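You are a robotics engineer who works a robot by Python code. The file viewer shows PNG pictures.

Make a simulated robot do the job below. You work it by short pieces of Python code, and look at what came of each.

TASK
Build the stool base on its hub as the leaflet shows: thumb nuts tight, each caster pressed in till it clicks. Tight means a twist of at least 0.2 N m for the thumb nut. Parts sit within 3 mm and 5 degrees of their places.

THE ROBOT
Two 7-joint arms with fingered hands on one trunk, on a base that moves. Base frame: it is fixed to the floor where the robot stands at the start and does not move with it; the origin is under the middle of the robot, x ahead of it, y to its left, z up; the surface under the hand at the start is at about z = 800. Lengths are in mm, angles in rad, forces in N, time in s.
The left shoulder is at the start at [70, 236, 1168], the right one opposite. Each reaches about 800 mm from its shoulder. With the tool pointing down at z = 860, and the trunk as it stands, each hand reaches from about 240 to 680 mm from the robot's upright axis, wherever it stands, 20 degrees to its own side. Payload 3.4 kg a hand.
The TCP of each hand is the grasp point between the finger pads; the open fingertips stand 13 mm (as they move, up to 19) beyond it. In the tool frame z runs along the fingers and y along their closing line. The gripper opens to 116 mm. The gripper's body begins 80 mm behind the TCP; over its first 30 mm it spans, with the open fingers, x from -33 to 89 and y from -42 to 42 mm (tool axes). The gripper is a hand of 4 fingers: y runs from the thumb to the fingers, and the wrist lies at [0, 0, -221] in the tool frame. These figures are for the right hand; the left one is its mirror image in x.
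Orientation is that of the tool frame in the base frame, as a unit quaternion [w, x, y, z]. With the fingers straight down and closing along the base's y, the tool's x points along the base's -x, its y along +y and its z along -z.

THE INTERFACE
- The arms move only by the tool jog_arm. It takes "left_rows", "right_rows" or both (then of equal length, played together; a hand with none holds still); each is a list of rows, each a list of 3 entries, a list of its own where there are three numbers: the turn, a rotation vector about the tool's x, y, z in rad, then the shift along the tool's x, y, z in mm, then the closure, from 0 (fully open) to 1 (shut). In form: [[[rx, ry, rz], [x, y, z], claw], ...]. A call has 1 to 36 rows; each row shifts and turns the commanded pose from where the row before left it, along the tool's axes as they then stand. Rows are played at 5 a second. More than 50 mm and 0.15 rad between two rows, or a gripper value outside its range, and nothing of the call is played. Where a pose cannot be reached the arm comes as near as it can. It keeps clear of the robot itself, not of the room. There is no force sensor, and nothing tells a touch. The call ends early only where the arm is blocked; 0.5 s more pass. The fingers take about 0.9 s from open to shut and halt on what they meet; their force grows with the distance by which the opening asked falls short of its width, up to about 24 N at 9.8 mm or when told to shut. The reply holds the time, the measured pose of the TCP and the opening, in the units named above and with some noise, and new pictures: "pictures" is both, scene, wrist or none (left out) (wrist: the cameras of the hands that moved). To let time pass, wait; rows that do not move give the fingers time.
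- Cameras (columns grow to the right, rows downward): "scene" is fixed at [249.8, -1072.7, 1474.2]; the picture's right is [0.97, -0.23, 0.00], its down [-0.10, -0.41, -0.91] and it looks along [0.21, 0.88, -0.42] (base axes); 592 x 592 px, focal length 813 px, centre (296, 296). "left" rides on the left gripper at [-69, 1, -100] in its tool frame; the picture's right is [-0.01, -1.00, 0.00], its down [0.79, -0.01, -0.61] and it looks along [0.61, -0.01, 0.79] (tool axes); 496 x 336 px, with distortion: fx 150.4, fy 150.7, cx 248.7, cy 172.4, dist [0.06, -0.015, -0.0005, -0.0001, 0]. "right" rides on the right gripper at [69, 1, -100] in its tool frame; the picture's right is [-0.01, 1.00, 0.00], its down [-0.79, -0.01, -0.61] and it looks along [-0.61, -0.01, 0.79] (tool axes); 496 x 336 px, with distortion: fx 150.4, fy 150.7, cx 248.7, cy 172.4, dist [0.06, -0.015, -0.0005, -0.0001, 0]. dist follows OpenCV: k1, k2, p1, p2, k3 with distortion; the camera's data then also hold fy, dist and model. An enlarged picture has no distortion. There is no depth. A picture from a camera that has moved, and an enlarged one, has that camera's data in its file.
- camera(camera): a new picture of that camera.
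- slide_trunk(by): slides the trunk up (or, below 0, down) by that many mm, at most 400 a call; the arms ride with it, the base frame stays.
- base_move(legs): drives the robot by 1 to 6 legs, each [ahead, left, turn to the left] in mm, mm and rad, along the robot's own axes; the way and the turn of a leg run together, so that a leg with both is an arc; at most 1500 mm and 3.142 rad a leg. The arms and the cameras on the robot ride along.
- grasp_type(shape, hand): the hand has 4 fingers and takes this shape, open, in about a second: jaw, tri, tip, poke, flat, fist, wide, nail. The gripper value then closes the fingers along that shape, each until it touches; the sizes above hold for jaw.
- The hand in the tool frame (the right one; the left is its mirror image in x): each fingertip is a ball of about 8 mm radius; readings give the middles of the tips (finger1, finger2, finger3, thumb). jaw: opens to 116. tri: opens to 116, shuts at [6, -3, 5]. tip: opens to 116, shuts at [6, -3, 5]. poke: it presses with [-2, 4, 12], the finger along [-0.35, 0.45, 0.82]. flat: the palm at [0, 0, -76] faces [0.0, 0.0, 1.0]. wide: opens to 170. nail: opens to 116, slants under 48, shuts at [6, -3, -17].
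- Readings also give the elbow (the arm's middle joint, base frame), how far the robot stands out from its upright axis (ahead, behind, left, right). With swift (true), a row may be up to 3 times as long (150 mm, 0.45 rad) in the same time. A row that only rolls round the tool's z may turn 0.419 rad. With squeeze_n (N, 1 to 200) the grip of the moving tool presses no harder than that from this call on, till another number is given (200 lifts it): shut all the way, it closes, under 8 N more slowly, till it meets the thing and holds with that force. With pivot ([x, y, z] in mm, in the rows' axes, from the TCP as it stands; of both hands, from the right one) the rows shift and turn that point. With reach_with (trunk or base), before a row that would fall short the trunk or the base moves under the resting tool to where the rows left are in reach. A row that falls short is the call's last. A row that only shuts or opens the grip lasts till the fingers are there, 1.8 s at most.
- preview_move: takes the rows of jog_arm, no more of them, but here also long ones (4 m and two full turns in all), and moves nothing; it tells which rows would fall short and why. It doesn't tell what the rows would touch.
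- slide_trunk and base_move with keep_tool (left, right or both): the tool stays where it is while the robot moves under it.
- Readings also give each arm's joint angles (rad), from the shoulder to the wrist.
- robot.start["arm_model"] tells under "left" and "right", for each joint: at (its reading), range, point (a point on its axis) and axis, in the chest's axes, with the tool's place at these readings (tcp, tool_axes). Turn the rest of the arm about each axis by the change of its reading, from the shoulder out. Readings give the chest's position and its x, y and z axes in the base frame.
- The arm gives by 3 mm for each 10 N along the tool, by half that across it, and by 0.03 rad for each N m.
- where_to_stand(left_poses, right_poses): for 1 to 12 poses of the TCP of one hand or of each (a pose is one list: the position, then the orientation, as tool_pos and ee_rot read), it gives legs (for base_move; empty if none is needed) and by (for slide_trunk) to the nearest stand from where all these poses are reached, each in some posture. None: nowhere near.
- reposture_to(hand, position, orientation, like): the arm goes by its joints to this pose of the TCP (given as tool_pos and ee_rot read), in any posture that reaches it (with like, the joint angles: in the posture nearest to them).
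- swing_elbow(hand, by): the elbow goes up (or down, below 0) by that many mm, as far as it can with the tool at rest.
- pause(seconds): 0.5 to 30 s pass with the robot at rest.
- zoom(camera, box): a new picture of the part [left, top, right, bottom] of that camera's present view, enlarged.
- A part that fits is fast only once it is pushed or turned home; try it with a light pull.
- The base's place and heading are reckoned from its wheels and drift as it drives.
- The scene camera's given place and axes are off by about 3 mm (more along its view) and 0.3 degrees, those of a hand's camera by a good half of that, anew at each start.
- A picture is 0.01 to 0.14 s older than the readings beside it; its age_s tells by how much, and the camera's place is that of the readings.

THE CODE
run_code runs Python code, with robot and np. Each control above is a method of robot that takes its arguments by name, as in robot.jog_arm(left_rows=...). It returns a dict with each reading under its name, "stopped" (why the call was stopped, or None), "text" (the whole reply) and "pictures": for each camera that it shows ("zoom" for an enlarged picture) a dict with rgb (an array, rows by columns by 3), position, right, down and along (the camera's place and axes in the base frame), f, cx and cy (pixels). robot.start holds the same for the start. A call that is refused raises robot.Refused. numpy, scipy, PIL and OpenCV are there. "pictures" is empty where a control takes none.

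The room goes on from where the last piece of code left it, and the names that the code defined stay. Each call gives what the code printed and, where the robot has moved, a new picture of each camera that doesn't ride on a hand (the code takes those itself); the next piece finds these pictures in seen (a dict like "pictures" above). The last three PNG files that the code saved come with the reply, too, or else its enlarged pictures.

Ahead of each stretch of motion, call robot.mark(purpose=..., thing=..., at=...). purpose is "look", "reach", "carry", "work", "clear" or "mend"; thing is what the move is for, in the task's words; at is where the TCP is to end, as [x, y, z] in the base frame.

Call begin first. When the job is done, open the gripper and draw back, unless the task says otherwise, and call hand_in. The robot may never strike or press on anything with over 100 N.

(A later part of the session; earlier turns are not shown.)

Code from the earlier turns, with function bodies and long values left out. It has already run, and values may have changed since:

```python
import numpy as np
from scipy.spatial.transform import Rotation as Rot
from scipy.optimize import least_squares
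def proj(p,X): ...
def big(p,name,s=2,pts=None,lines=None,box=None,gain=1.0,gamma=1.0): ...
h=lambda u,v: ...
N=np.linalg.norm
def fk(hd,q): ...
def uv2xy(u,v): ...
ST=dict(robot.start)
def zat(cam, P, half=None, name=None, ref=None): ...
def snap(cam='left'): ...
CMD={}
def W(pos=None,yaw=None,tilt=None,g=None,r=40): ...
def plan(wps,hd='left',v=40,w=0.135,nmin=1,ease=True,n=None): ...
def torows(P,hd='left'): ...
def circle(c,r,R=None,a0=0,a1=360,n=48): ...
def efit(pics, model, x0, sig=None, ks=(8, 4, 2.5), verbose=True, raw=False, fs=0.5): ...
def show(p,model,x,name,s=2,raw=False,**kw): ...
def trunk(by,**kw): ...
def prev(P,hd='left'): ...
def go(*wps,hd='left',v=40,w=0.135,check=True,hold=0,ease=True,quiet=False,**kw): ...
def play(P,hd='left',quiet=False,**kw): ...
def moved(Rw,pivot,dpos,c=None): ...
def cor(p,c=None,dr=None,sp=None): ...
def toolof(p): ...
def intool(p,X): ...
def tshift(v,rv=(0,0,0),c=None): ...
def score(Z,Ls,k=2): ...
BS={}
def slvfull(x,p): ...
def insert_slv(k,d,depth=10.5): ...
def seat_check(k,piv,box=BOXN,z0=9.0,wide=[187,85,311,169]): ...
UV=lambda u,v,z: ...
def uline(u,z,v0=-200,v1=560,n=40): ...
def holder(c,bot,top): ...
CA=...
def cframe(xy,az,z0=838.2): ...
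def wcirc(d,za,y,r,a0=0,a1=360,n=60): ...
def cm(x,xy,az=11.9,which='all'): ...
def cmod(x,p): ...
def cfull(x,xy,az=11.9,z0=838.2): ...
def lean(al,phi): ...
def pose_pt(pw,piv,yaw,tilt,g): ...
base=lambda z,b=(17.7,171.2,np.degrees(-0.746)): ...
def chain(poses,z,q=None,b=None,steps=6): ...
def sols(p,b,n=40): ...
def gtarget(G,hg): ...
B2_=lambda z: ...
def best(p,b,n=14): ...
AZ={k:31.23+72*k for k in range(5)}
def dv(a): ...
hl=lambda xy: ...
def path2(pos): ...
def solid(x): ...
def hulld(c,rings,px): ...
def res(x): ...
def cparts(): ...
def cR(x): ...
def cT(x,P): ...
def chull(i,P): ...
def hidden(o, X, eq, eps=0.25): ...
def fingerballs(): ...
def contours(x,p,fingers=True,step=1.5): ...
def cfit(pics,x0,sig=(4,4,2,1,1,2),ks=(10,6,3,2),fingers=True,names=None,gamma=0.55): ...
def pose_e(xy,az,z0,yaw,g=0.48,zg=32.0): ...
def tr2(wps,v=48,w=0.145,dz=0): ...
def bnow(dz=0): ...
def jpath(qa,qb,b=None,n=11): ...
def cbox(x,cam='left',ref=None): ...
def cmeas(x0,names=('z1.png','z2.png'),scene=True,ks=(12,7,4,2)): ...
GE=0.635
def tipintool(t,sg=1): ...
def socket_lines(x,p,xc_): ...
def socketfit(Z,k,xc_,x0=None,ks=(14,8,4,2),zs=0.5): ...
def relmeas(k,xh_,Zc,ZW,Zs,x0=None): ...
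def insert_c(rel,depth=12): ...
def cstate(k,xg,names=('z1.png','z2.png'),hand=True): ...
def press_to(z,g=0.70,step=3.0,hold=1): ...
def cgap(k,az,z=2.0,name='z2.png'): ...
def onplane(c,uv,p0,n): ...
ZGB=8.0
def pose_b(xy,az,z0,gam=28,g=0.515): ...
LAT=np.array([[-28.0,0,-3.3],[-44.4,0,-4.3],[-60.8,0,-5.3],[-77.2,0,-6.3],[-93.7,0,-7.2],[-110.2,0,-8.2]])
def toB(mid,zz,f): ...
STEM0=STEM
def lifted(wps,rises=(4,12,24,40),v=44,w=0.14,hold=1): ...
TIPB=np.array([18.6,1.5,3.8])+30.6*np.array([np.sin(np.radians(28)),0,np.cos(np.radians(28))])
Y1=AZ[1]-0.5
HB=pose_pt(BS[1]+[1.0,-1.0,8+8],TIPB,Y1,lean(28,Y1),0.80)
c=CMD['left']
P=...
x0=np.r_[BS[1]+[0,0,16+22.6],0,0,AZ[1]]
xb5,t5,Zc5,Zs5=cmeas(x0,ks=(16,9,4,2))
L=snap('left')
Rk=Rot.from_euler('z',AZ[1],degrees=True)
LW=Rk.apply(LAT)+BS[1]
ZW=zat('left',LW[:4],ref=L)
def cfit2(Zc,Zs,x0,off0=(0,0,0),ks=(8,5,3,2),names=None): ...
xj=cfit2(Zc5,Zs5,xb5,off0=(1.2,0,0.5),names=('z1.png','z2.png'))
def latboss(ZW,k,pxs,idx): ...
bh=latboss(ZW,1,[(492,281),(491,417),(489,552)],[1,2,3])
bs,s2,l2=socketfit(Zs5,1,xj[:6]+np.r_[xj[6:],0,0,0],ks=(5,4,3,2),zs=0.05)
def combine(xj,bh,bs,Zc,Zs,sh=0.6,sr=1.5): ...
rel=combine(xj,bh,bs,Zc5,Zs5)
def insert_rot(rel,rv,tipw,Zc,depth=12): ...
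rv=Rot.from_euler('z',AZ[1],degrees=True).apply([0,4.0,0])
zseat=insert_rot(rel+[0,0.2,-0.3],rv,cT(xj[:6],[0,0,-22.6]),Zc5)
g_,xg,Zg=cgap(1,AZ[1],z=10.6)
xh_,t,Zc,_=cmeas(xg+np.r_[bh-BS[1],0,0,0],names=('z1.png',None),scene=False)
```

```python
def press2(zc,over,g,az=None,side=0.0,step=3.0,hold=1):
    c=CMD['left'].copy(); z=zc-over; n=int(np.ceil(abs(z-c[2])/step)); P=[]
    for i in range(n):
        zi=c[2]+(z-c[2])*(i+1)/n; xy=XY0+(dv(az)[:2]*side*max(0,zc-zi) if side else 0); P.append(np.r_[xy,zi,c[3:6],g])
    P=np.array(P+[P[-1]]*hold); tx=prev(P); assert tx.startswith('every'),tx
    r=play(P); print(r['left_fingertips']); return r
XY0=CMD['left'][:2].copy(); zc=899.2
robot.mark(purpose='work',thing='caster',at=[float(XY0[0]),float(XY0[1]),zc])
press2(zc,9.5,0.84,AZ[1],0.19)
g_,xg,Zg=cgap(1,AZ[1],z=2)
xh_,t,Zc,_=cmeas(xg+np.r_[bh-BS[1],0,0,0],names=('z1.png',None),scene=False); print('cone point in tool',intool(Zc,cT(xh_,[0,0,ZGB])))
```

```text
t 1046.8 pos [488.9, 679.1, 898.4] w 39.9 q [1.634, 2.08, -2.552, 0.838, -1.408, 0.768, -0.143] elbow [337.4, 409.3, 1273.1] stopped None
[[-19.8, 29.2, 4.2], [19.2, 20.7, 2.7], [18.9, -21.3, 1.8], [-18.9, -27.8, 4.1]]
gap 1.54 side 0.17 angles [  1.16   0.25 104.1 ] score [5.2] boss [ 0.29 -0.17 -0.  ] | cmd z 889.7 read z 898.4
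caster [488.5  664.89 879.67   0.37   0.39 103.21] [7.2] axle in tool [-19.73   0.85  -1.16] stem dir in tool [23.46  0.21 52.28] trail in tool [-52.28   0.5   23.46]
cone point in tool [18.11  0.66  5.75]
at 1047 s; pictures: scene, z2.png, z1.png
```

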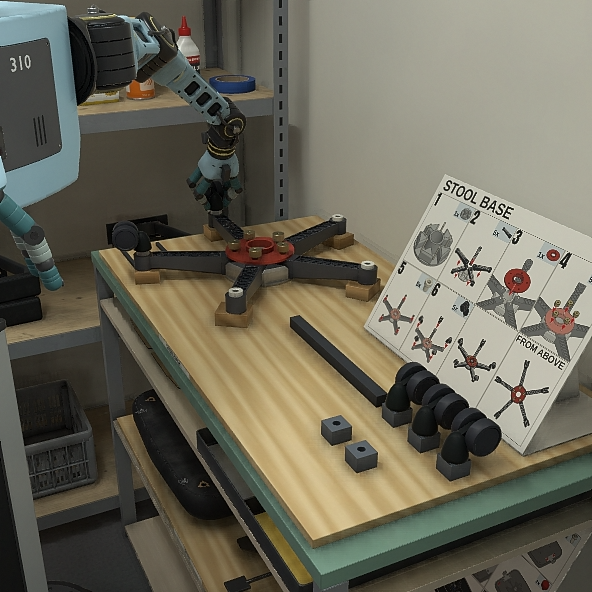

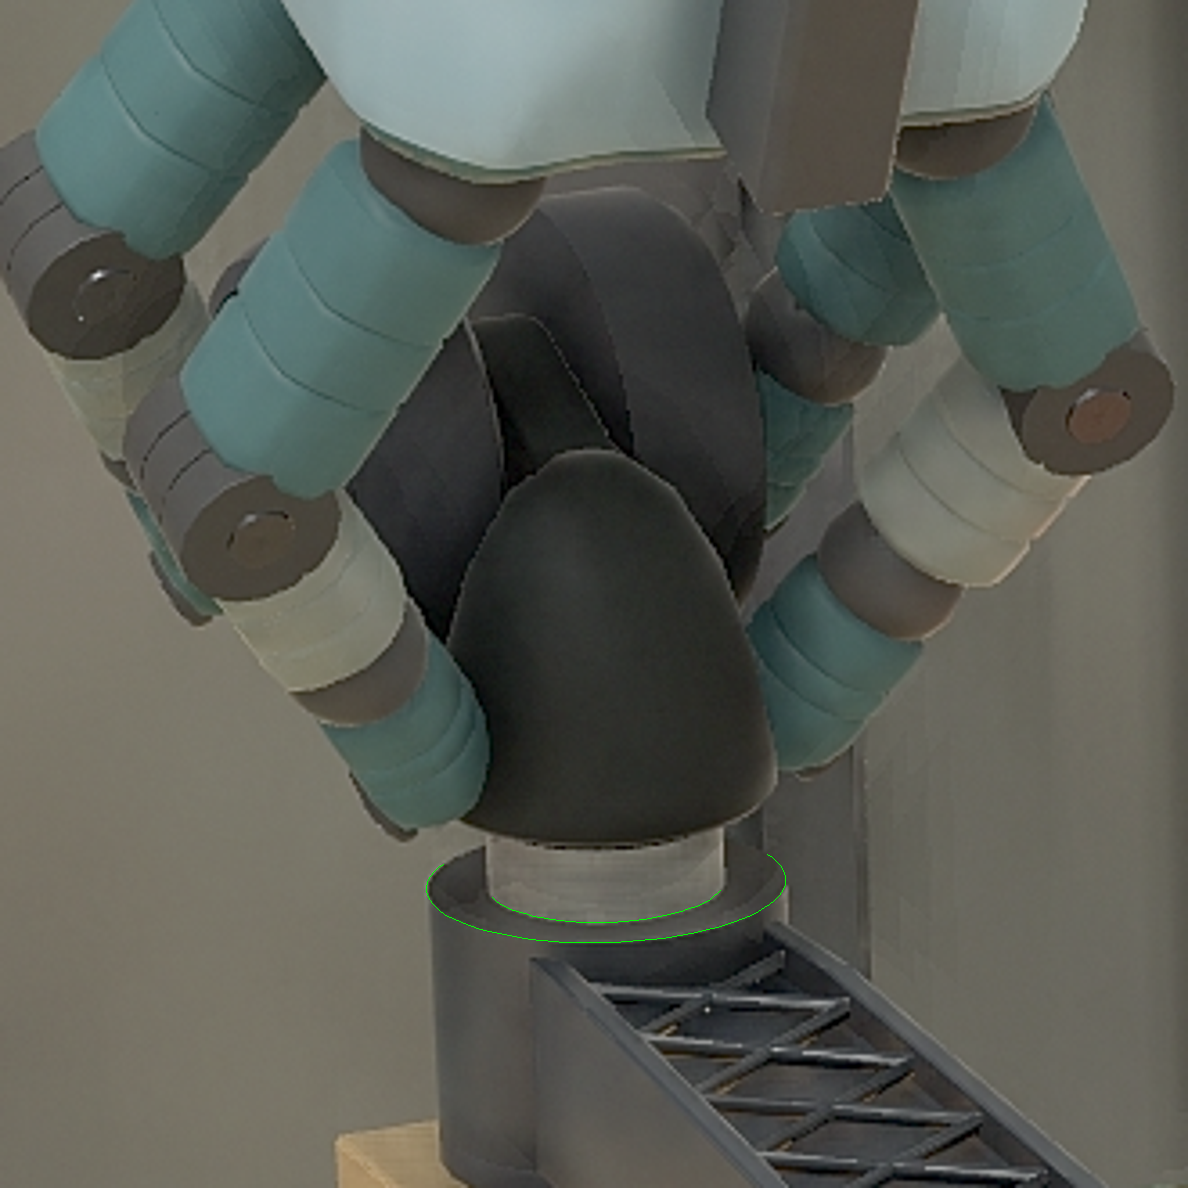

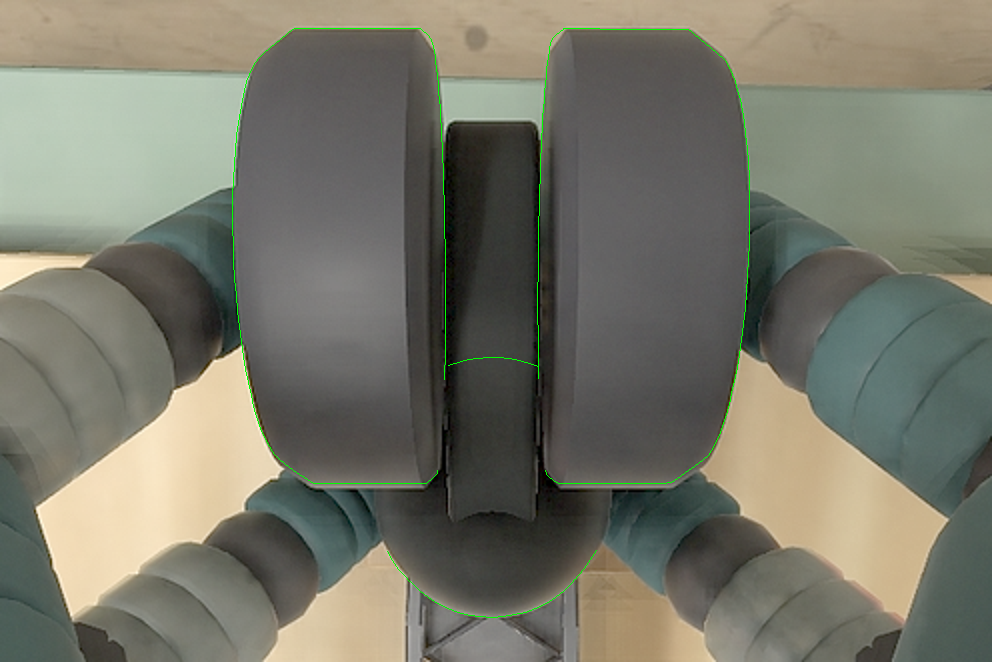

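```python
ZG1a=Zg
press2(zc,12.5,0.84,AZ[1],0.19,step=1.6,hold=0)
g_,xg,Zg=cgap(1,AZ[1],z=2,name='z1.png')
zc=898.6
press2(zc,-5.5,0.84,AZ[1],0.19,step=4.0)
def cgap2(k,az,z=2.0,name='z2.png',lifts=(0,1,2,3,4)):
    xg=np.r_[BS[k][:2],878.6+z,0.2,0.3,az]
    Zs=zat('scene',cT(xg,np.array([[0,0,-30],[60,0,60],[-25,0,40]])),half=50); best=None
    for lf in lifts:
        b,s2,l2=socketfit(Zs,k,xg+[0,0,lf,0,0,0],x0=BS[k]+[0.2,0,lf],ks=(4,3,2,2),zs=0.05)
        if best is None or s2>best[1]: best=(b,s2,l2,lf)
    bs,s2,l2,lf=best; ds=bs-cor(Zs)['position']; ds/=N(ds)
    flat=lambda e:e-(e[:2]@ds[:2])/(ds[:2]@ds[:2])*ds
    x,sc=cfit([Zs],np.r_[bs[:2],bs[2]+8+z,xg[3:]],sig=(0.6,0.6,4,0.5,1.5,1.5),ks=(10,6,3,2))
    e2=flat(x[:3]-bs); e3=flat(bs-BS[k])
    u,v=proj(cor(Zs),BS[k]+[0,0,22])[0].astype(int)
    if name: big(cor(Zs),name,3.6,box=(u-165,v-190,u+165,v+140),gamma=0.65,lines=[circle(BS[k],19)])
    print('gap %.2f side %.2f | leg lift %.2f side %.2f (score %.1f)'%(e2[2]-8,N(e2[:2]),e3[2],N(e3[:2]),s2),'angles',x[3:],'score',sc,'| cmd z %.1f read z %.1f'%(CMD['left'][2],ST['left_tool_pos'][2]))
    return e2[2]-8,e3[2],x,Zs
g_,lf,xg,Zg=cgap2(1,AZ[1],z=1.5)
```

```text
t 1047.4 pos [488.8, 679.1, 898.1] w 40.3 q [1.667, 2.089, -2.55, 0.824, -1.442, 0.78, -0.147] elbow [335.8, 410.1, 1267.8] stopped None
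[[-19.8, 29.2, 4.2], [18.8, 19.7, 2.0], [18.6, -21.2, 1.4], [-18.9, -27.8, 4.1]]
gap 2.47 side 0.02 angles [  5.99  -0.96 102.14] score [5.3] boss [ 0.27 -0.21 -0.  ] | cmd z 886.7 read z 898.1
t 1048.8 pos [489.2, 679.9, 900.4] w 40.1 q [1.649, 2.168, -2.396, 0.909, -1.599, 0.85, -0.105] elbow [317.4, 416.2, 1268.4] stopped None
[[-19.8, 29.2, 4.2], [18.9, 19.4, 3.5], [18.2, -20.2, 2.2], [-18.0, -27.6, 3.4]]
gap 1.53 side 0.46 | leg lift -0.02 side 0.33 (score 8.1) angles [  1.47   0.69 103.07] score [5.0] | cmd z 904.1 read z 900.4
at 1049 s; pictures: scene, z1.png, z2.png
```

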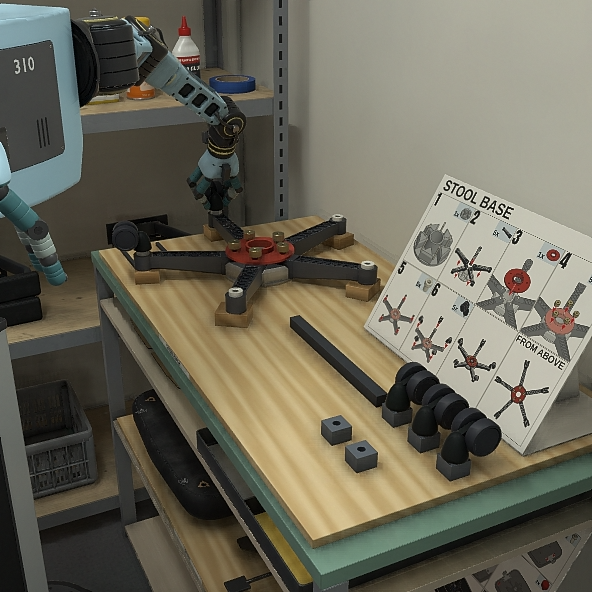

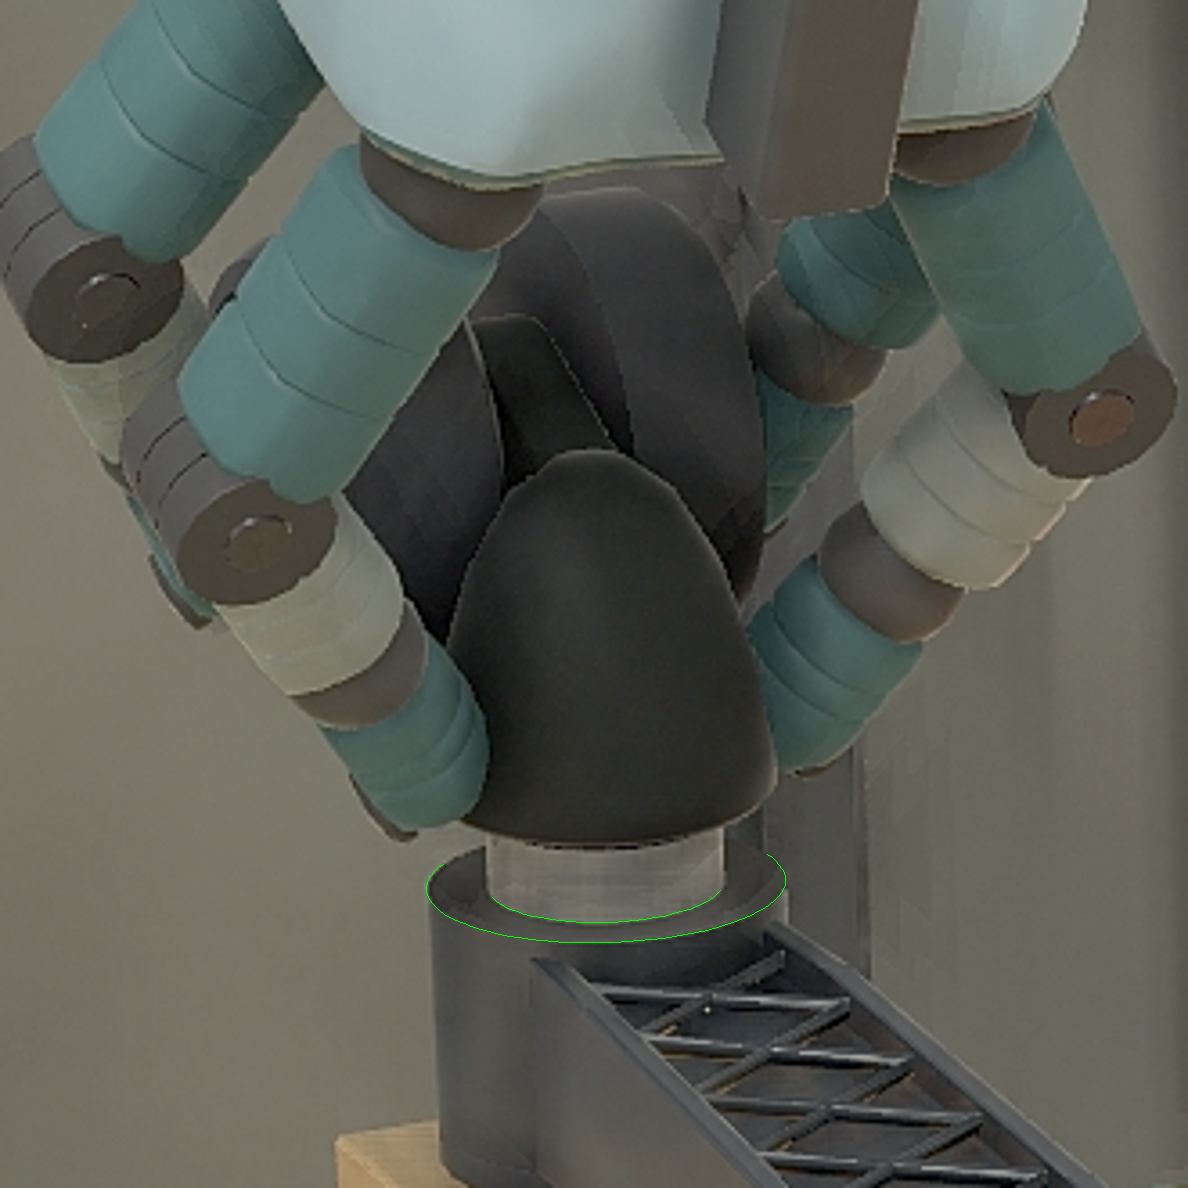

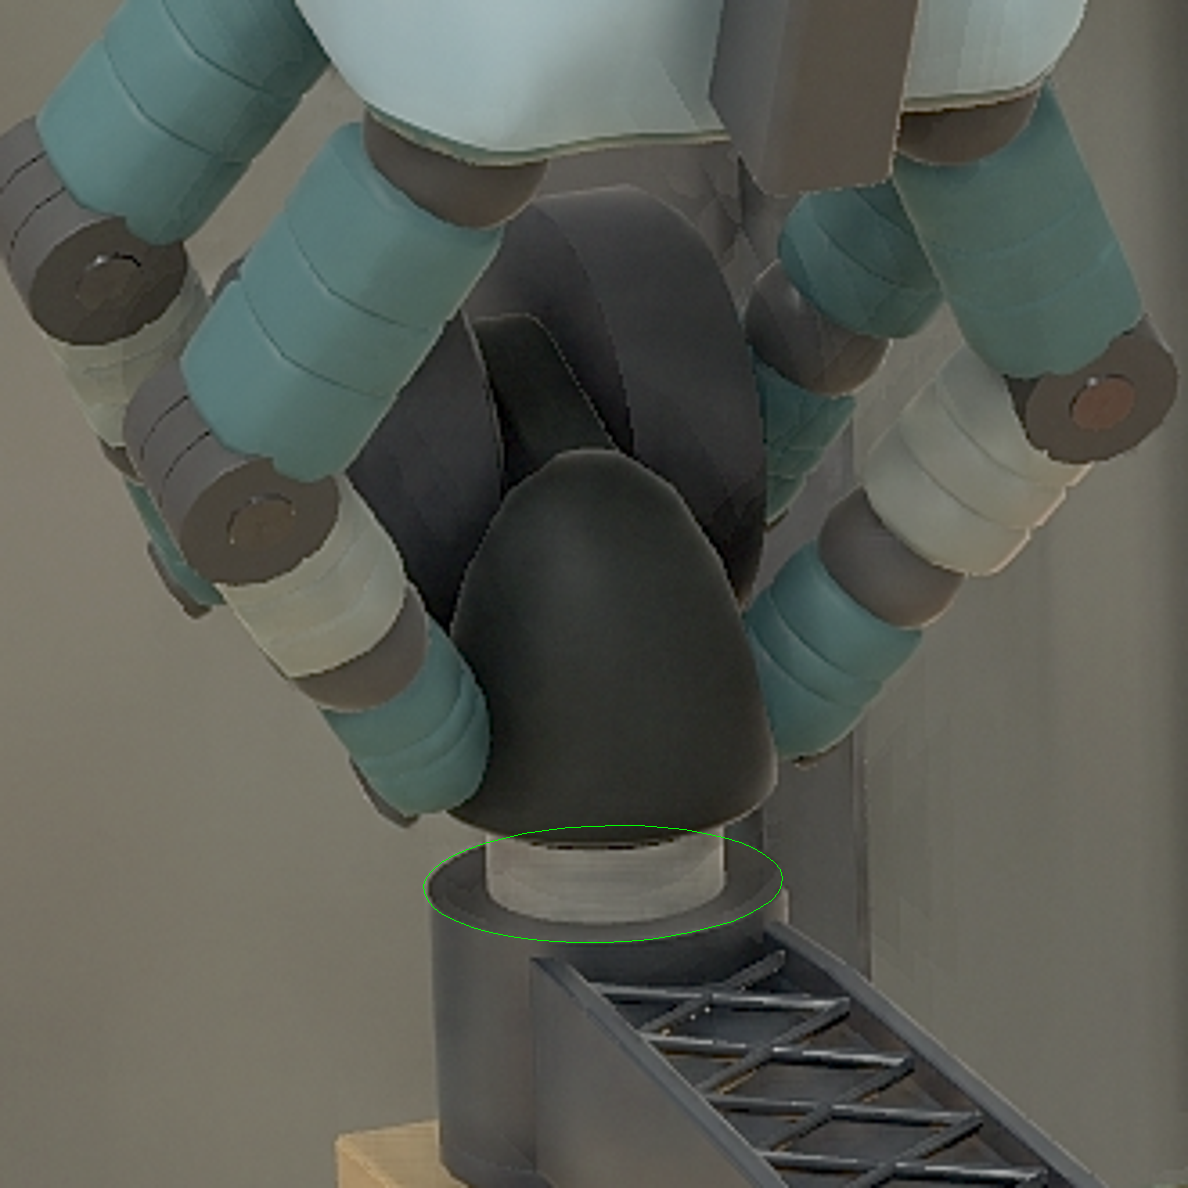

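```python
press2(zc,-7.5,0.84,AZ[1],0.19,step=4.0)
g_,lf,xg,Zg=cgap2(1,AZ[1],z=1.5)
```

```text
t 1049.4 pos [490.1, 679.7, 901.5] w 40.1 q [1.641, 2.169, -2.388, 0.915, -1.595, 0.852, -0.106] elbow [316.8, 416.0, 1266.4] stopped None
[[-19.8, 29.2, 4.2], [18.9, 19.4, 3.5], [18.2, -20.2, 2.2], [-18.0, -27.6, 3.4]]
gap 1.33 side 0.80 | leg lift 1.37 side 0.84 (score 8.3) angles [  0.66   1.49 102.97] score [5.0] | cmd z 906.1 read z 901.5
at 1049 s; pictures: scene, z2.png
```

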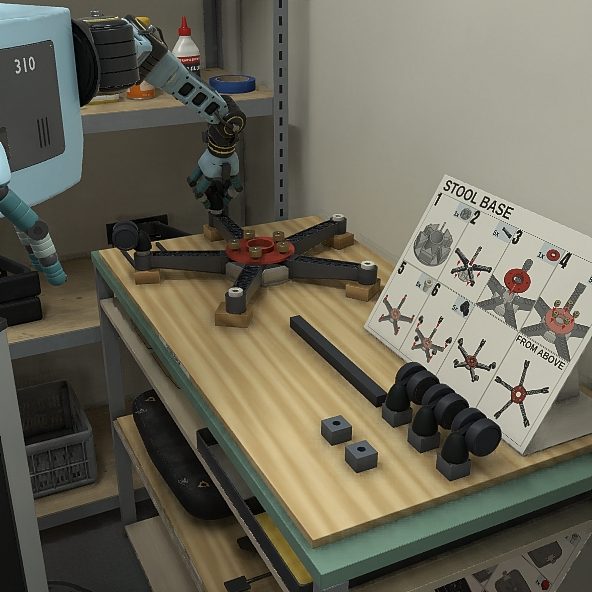

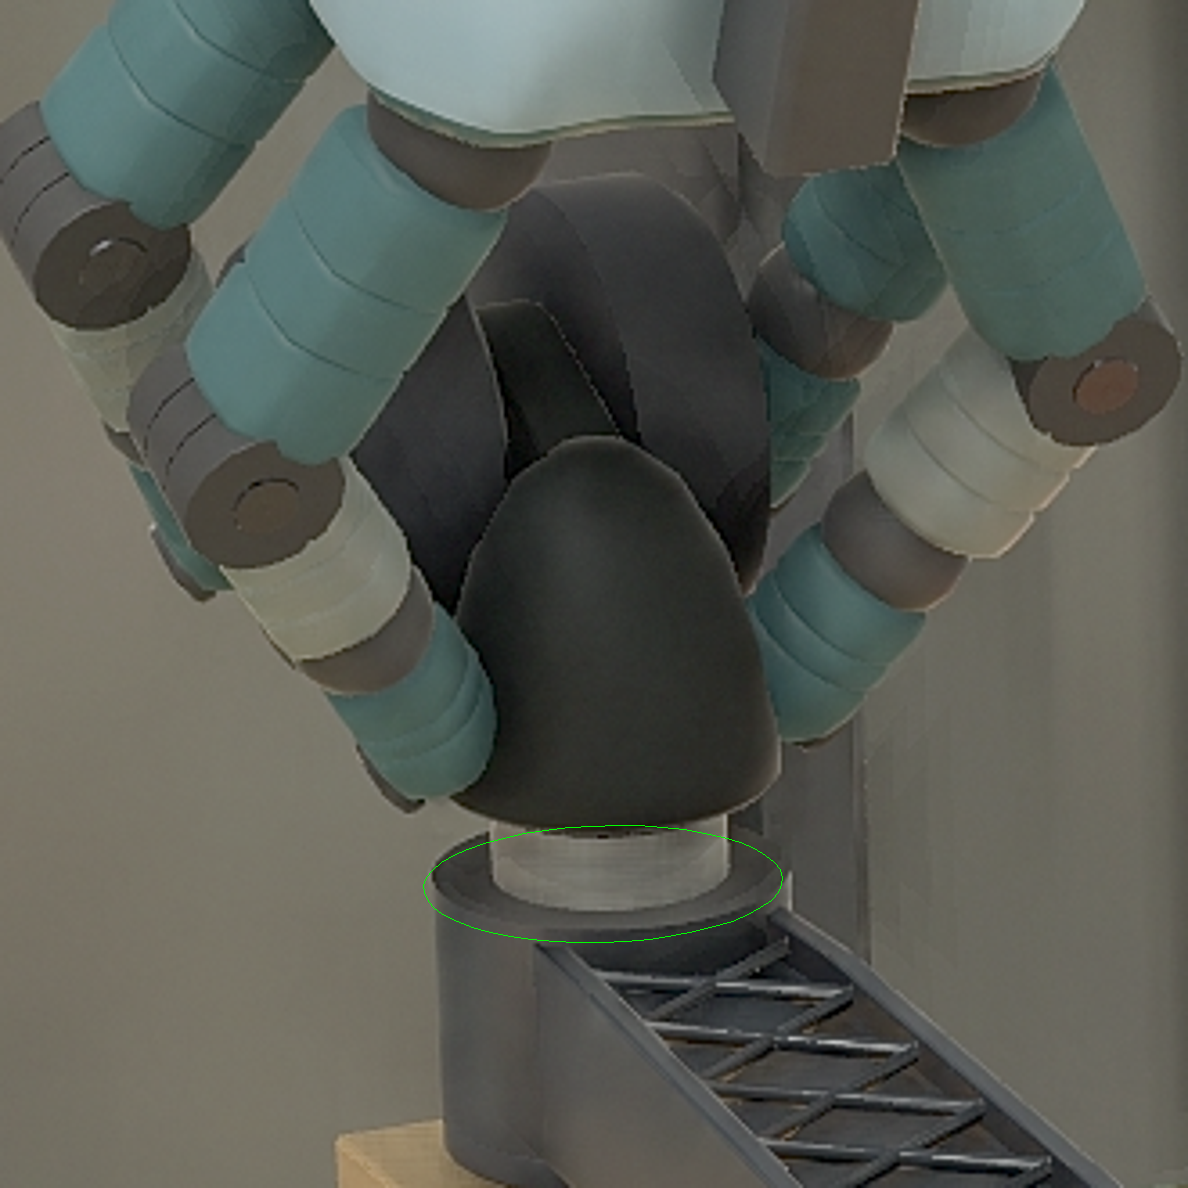

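```python
robot.mark(purpose='clear',thing='caster',at=[float(x) for x in np.r_[XY0,900]+[0,0,45]-55*dv(AZ[1])])
c=CMD['left'].copy(); play(np.array([np.r_[XY0,z,c[3:6],g] for z,g in ((903.0,0.84),(900.6,0.84),(900.6,0.84),(900.6,0.50))]))
g_,lf,xg,Zg=cgap2(1,AZ[1],z=1.5,lifts=(0,)); print(ST['left_fingertips'])
c=CMD['left'].copy(); y0=101.9
PC=pose_e(CA['C']+[-0.3,-2.0],11.9,838.2,y0); Y3=y0+AZ[3]-360-12.0; PB3=pose_e(BS[3][:2],AZ[3],879.6,Y3)
def toC(mid): return [W(c[:3]+[0,0,42]-40*dv(AZ[1]),r=30),W(UV(*mid,932),yaw=y0,tilt=lean(8,AZ[1]),r=130),W(PC[:3]+[0,0,54],yaw=y0,tilt=(0,0),g=0.47,r=12),W(PC[:3]+[0,0,36],r=0)]
for mid in ((625,200),(660,230),(700,260)):
    wps=toC(mid); print(mid,tr2(wps+[W(PC[:3])],v=46))
    print('   ',tr2(wps+[W(PC[:3],r=0),W(PC[:3]+[0,0,80],r=30),W(PB3[:3]+[0,0,48],yaw=Y3,r=10),W(PB3[:3]+[0,0,28],r=0),W(PB3[:3]-[0,0,12])],v=46))
```

```text
t 1051.4 pos [489.1, 678.7, 901.3] w 58.3 q [1.669, 2.161, -2.41, 0.887, -1.588, 0.852, -0.12] elbow [321.0, 412.5, 1263.8] stopped None
gap 1.24 side 0.51 | leg lift 0.10 side 0.76 (score 8.2) angles [  0.44   1.17 103.32] score [5.1] | cmd z 900.6 read z 901.3
[[-18.6, 37.1, 5.3], [18.6, 36.9, 5.1], [19.0, -37.4, 4.8], [-17.9, -36.6, 4.9]]
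(625, 200) (20, 'every row is in reach')
    (19, 'left hand would fall short: row 18 (row 18: joint 4 at its end (1 is at the shoulder); short by 22.0 mm and 0.122 rad; another posture of the arm reaches the last pose; with reach_with the robot looks for a place from which the rows are in reach)')
(660, 230) (20, 'every row is in reach')
    (19, 'left hand would fall short: row 18 (row 18: joint 4 at its end (1 is at the shoulder); short by 22.0 mm and 0.122 rad; another posture of the arm reaches the last pose; with reach_with the robot looks for a place from which the rows are in reach)')
(700, 260) (20, 'every row is in reach')
    (19, 'left hand would fall short: row 18 (row 18: joint 4 at its end (1 is at the shoulder); short by 22.0 mm and 0.122 rad; another posture of the arm reaches the last pose; with reach_with the robot looks for a place from which the rows are in reach)')
at 1051 s; pictures: scene, z2.png
```

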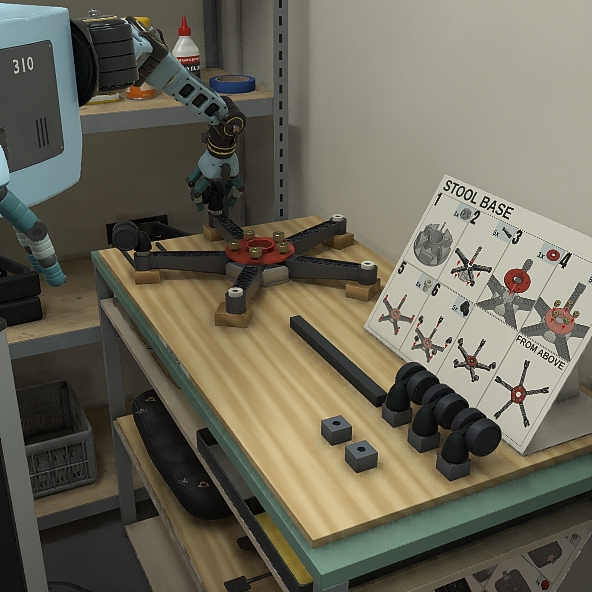

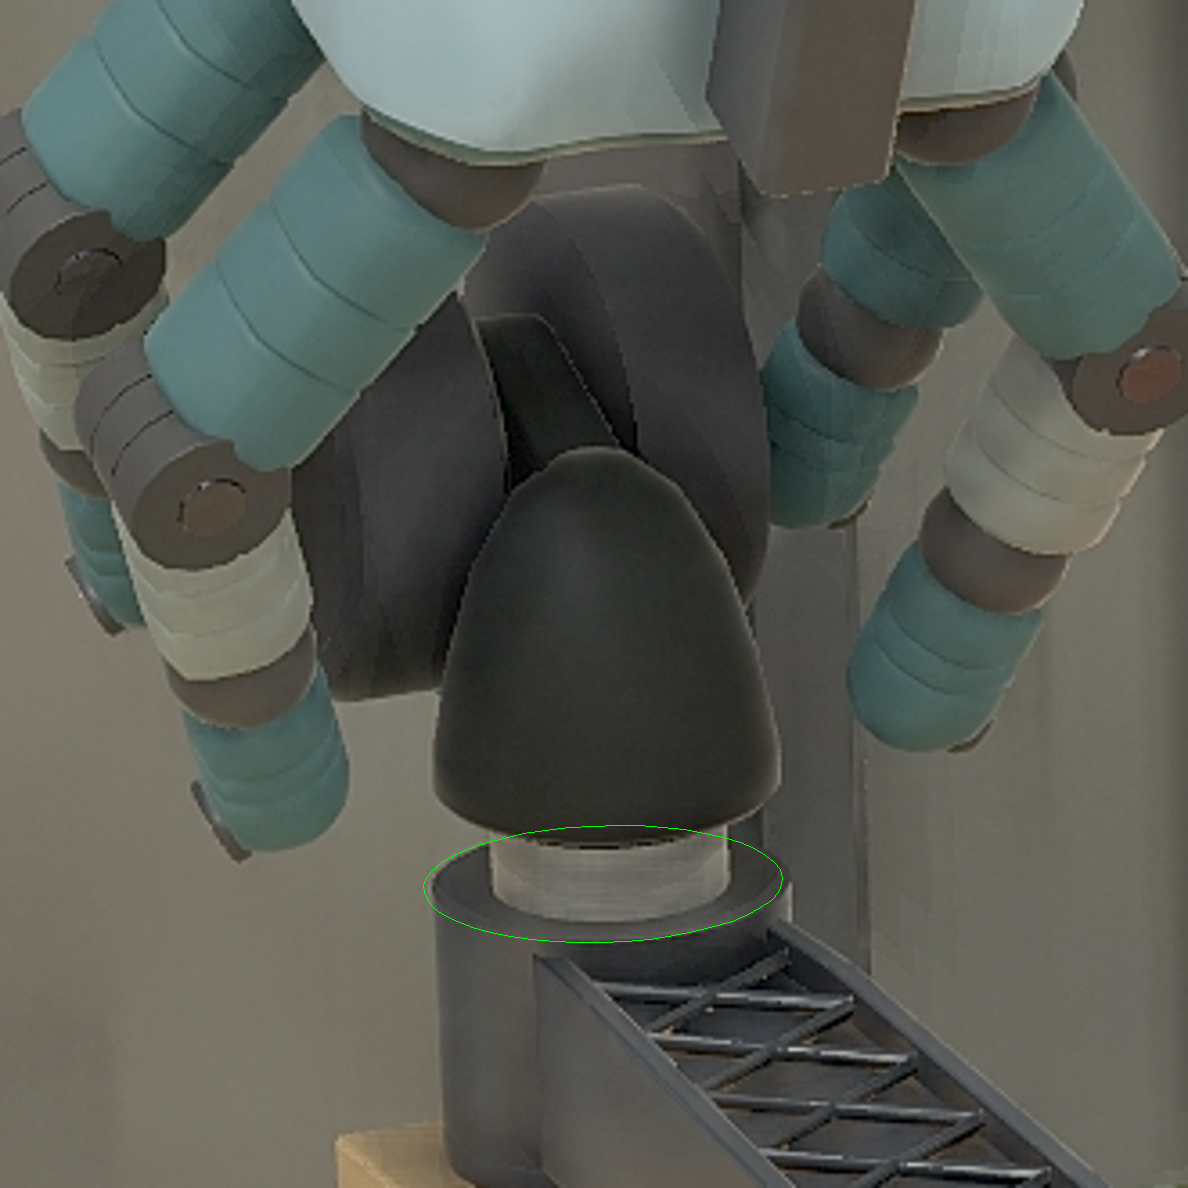

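```python
for q4 in (2.51,2.4,2.3):
    x,Rx,P,A=fk('left',[0,0,0,q4,0,0,0]); print(q4,N(P[5]-P[1]))
sh=np.r_[uv2xy(281.3,84.9)[:2],ST['chest position'][2]]; print(sh)
for dz in (0,40,55,70):
    print(dz,[round(N(p+[0,0,221]-sh-[0,0,dz])) for p in (PC[:3],PB3[:3]+[0,0,45],PB3[:3]+[0,0,28],PB3[:3])])
def tr3(wps,dz,v=46,w=0.145):
    P=plan(wps,v=v,w=w,ease=False); P[:,2]-=dz*np.clip((np.arange(len(P))-4)/5,0,1)
    k=int(np.ceil(len(P)/35)); P=np.r_[P[k-1:-1:k],P[-1:]]
    return len(P),robot.preview_move(left_rows=torows(P))['text'].split('\n')[0][:150]
wps=toC((640,215))
for dz in (40,55,70): print(dz,tr3(wps+[W(PC[:3],r=0),W(PC[:3]+[0,0,75],r=30),W(PB3[:3]+[0,0,45],yaw=Y3,r=10),W(PB3[:3]+[0,0,28],r=0),W(PB3[:3]-[0,0,12])],dz))
```

```text
2.51 235.4572849013057
2.4 264.0323918131169
2.3 289.3629808061836
[ 254.74  146.45 1299.2 ]
0 [529, 224, 233, 250]
40 [546, 247, 258, 278]
55 [553, 257, 268, 289]
70 [560, 267, 279, 300]
40 (19, 'every row is in reach')
55 (19, 'every row is in reach')
70 (19, 'every row is in reach')
at 1051 s; pictures: scene
```

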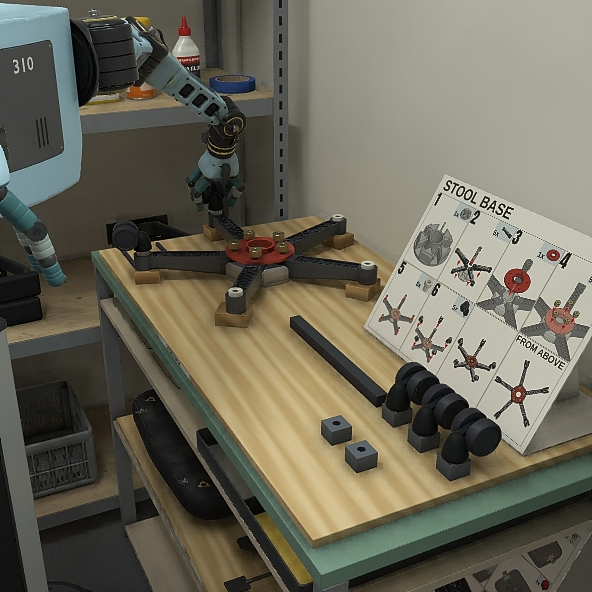

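```python
trunk(45); c=CMD['left'].copy()
robot.mark(purpose='reach',thing='caster',at=[float(x) for x in PC[:3]])
wps=[W(c[:3]-60*dv(AZ[1])+[0,0,2],r=30),W(UV(635,210,932),yaw=y0,tilt=lean(8,AZ[1]),r=130),W(PC[:3]+[0,0,54],yaw=y0,tilt=(0,0),g=0.47,r=12),W(PC[:3]+[0,0,36],r=0)]
print(tr2(wps+[W(PC[:3],r=0),W(PC[:3]+[0,0,75],r=30),W(PB3[:3]+[0,0,45],yaw=Y3,r=10),W(PB3[:3]+[0,0,28],r=0),W(PB3[:3]-[0,0,12])]))
go(*wps,v=45,hold=1)
STEM=None; x0=np.r_[CA['C']+[-0.8,-2],839,0,0,11.9]
xa,t,Zc,_=cmeas(x0,ks=(16,9,4,2),scene=False)
```

```text
t 1052.7 pos [487.8, 679.4, 945.5] w 58.3 q [1.674, 2.169, -2.393, 0.892, -1.611, 0.864, -0.12] elbow [318.6, 415.1, 1308.2] stopped None
(18, 'every row is in reach')
t 1058.2 pos [650.4, -141.2, 911.8] w 61.0 q [1.372, 0.621, -1.981, 1.049, -1.447, 1.035, 1.381] elbow [522.0, 91.6, 1286.3] stopped None
caster [ 618.97 -145.55  839.03   -0.71   -0.14   11.83] [6.4] axle in tool [-1.81 -1.84 44.04] stem dir in tool [ 0.85  0.08 57.29] trail in tool [ -0.11 -57.3    0.08]
at 1058 s; pictures: scene, z1.png
```

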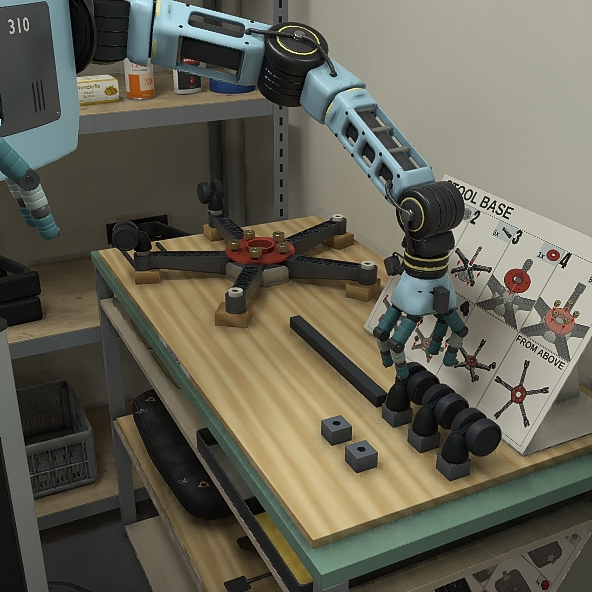

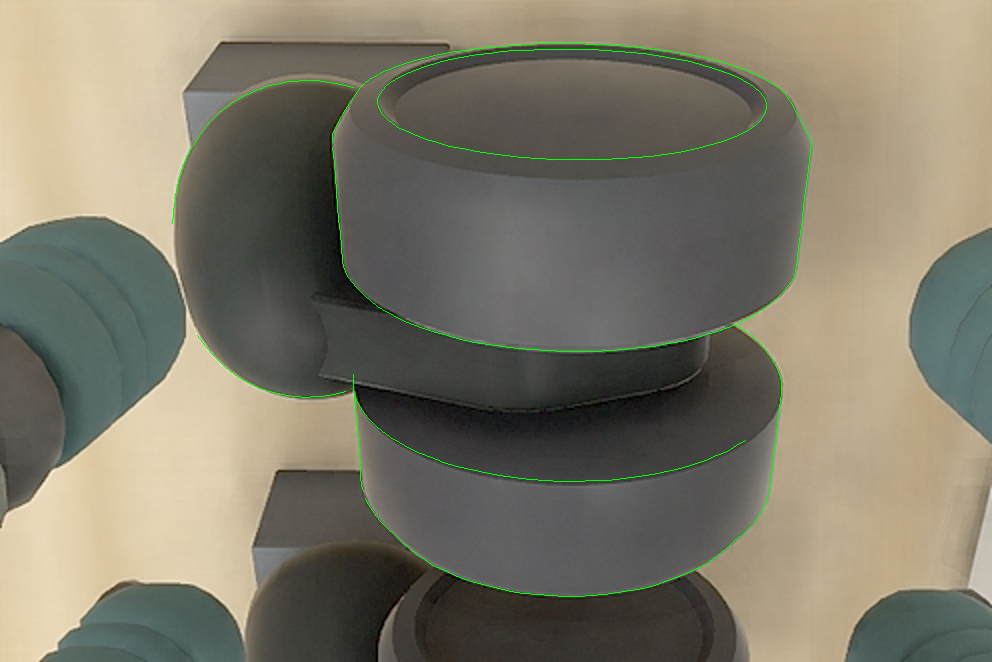

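```python
AX=np.array([-0.2,0.7,6.6])
def grab_e(xa,t):
    pos,yaw,tl=tshift(t-AX-[0,0,0.5])
    go(W([pos[0],pos[1],pos[2]+22],r=5),W(pos),v=14,hold=1)
    xa2,t,Zc2,_=cmeas(xa,scene=False); print(ST['left_fingertips'])
    assert N(t-AX)<3.2
    pos,yaw,tl=tshift((t-AX)*0.8); play(np.array([np.r_[pos,yaw,tl,0.47],np.r_[pos,yaw,tl,GE]])); print(ST['left_fingertips'])
    return cmeas(xa2)
xa3,t,Zc3,Zs3=grab_e(xa,t)
```

```text
t 1059.6 pos [653.2, -137.4, 874.8] w 61.0 q [1.272, 0.55, -1.963, 0.895, -1.424, 0.984, 1.304] elbow [509.7, 79.6, 1261.9] stopped None
caster [ 618.98 -147.03  838.28   -0.76   -0.41   11.83] [6.5] axle in tool [0.71 1.96 7.14] stem dir in tool [ 1.04 -0.38 57.29] trail in tool [ -0.13 -57.3   -0.37]
[[-19.6, 39.8, 5.7], [19.0, 38.0, 5.3], [19.3, -37.8, 5.1], [-17.7, -38.7, 5.0]]
t 1061.1 pos [651.9, -138.8, 873.5] w 45.7 q [1.272, 0.548, -1.965, 0.899, -1.428, 0.983, 1.309] elbow [512.3, 78.9, 1260.2] stopped None
[[-18.7, 31.1, 3.6], [19.2, 30.2, 5.2], [18.5, -30.0, 5.6], [-17.4, -29.5, 3.5]]
caster [ 619.98 -146.69  839.18   -0.66   -0.07   12.13] [6.0] axle in tool [-0.28  0.7   5.92] stem dir in tool [ 0.69  0.01 57.3 ] trail in tool [ -0.41 -57.3    0.01]
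at 1061 s; pictures: scene, z1.png, z2.png
```

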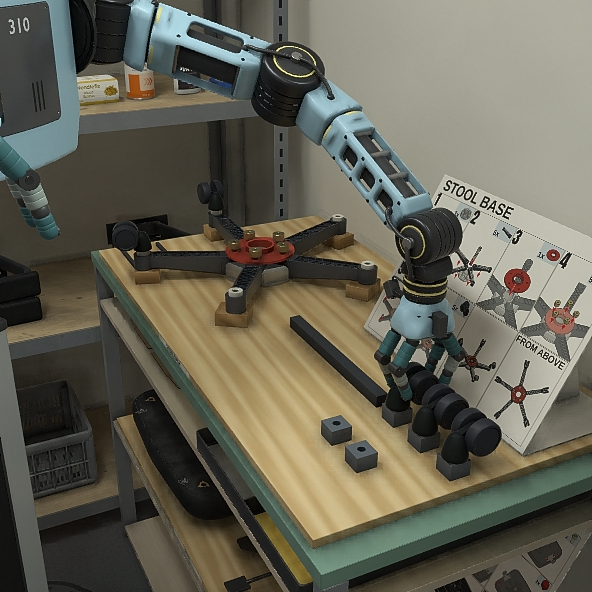

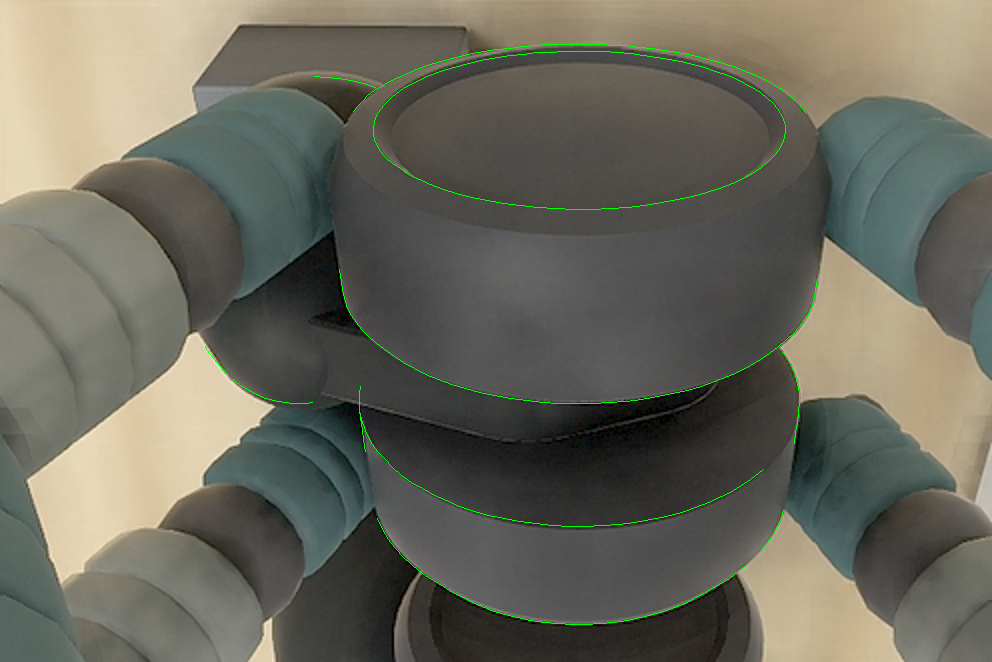

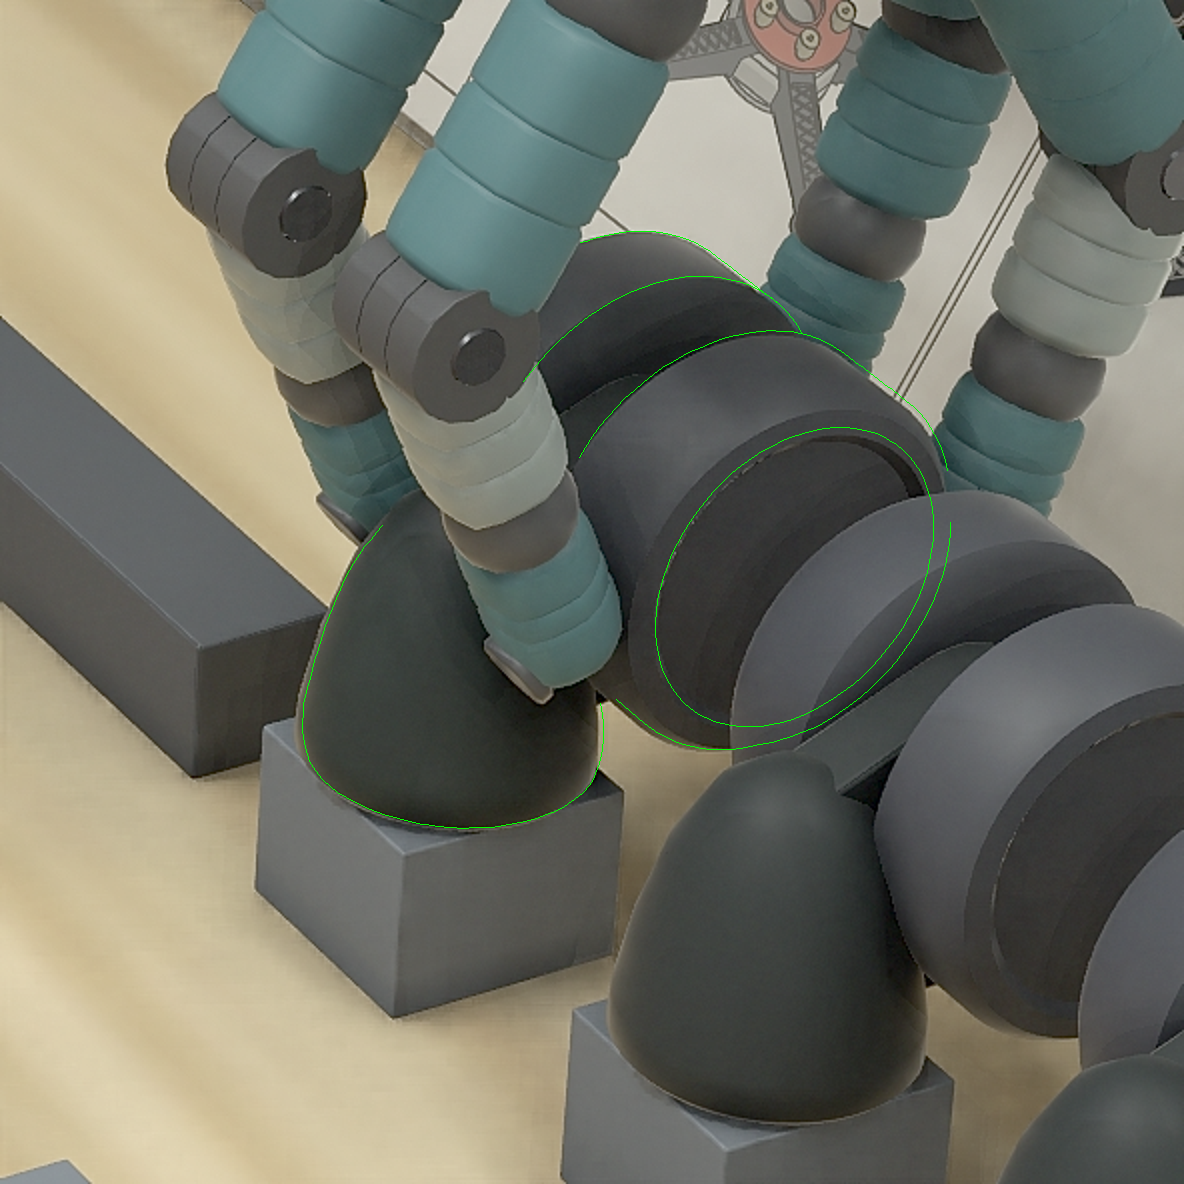

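```python
STEM=STEM0
TIP=tipintool(t+[0,0,1.2]); HB=pose_pt(BS[3]+[0.5,-0.5,8+7],TIP,Y3,(0,0),GE); print(HB)
c=CMD['left']
P=lifted([W(c[:3]+[0,0,78],r=25),W(HB[:3]+[0,0,17],yaw=Y3,r=12),W(HB[:3])]); print(len(P),prev(P)); assert len(P)<=36 and prev(P).startswith('every')
robot.mark(purpose='carry',thing='caster',at=[float(HB[0]),float(HB[1]),float(HB[2]-28.6)])
play(P)
x0=np.r_[BS[3]+[0,0,15+22.6],0,0,AZ[3]]
xa5,t5,Zc5,Zs5=cmeas(x0,ks=(16,9,4,2),names=(None,'z3.png'))
L=snap('left'); ZW=zat('left',(BS[3]+[0,0,4])[None],ref=L)
rel,xs5,bh=relmeas(3,xa5,Zc5,ZW,Zs5,x0=BS[3]+[0,-1,0])
```

```text
[440.01 190.27 945.12 -22.87   0.     0.     0.64]
23 every row is in reach
t 1066.8 pos [440.4, 190.3, 944.8] w 45.6 q [1.309, 2.079, -2.19, 2.426, -2.206, 0.948, -0.705] elbow [342.0, 407.7, 1360.3] stopped None
caster [451.57 218.48 910.57   0.68   0.67 247.92] [5.7] axle in tool [-0.34  0.52  6.56] stem dir in tool [ 1.02  0.23 57.29] trail in tool [ -0.59 -57.3    0.24]
hand rel [-1.79 -0.52  9.43] scene rel [-2.04 -6.32 11.94] -> rel [-1.19 -0.75  9.39] | boss [ 0.73 -1.25 -0.05] [-0.22  0.47 -0.  ] scores 9.7 7.9 [5.6] scene angles [  1.07  -0.35 247.98]
at 1067 s; pictures: scene, z3.png, z1.png, z2.png
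```

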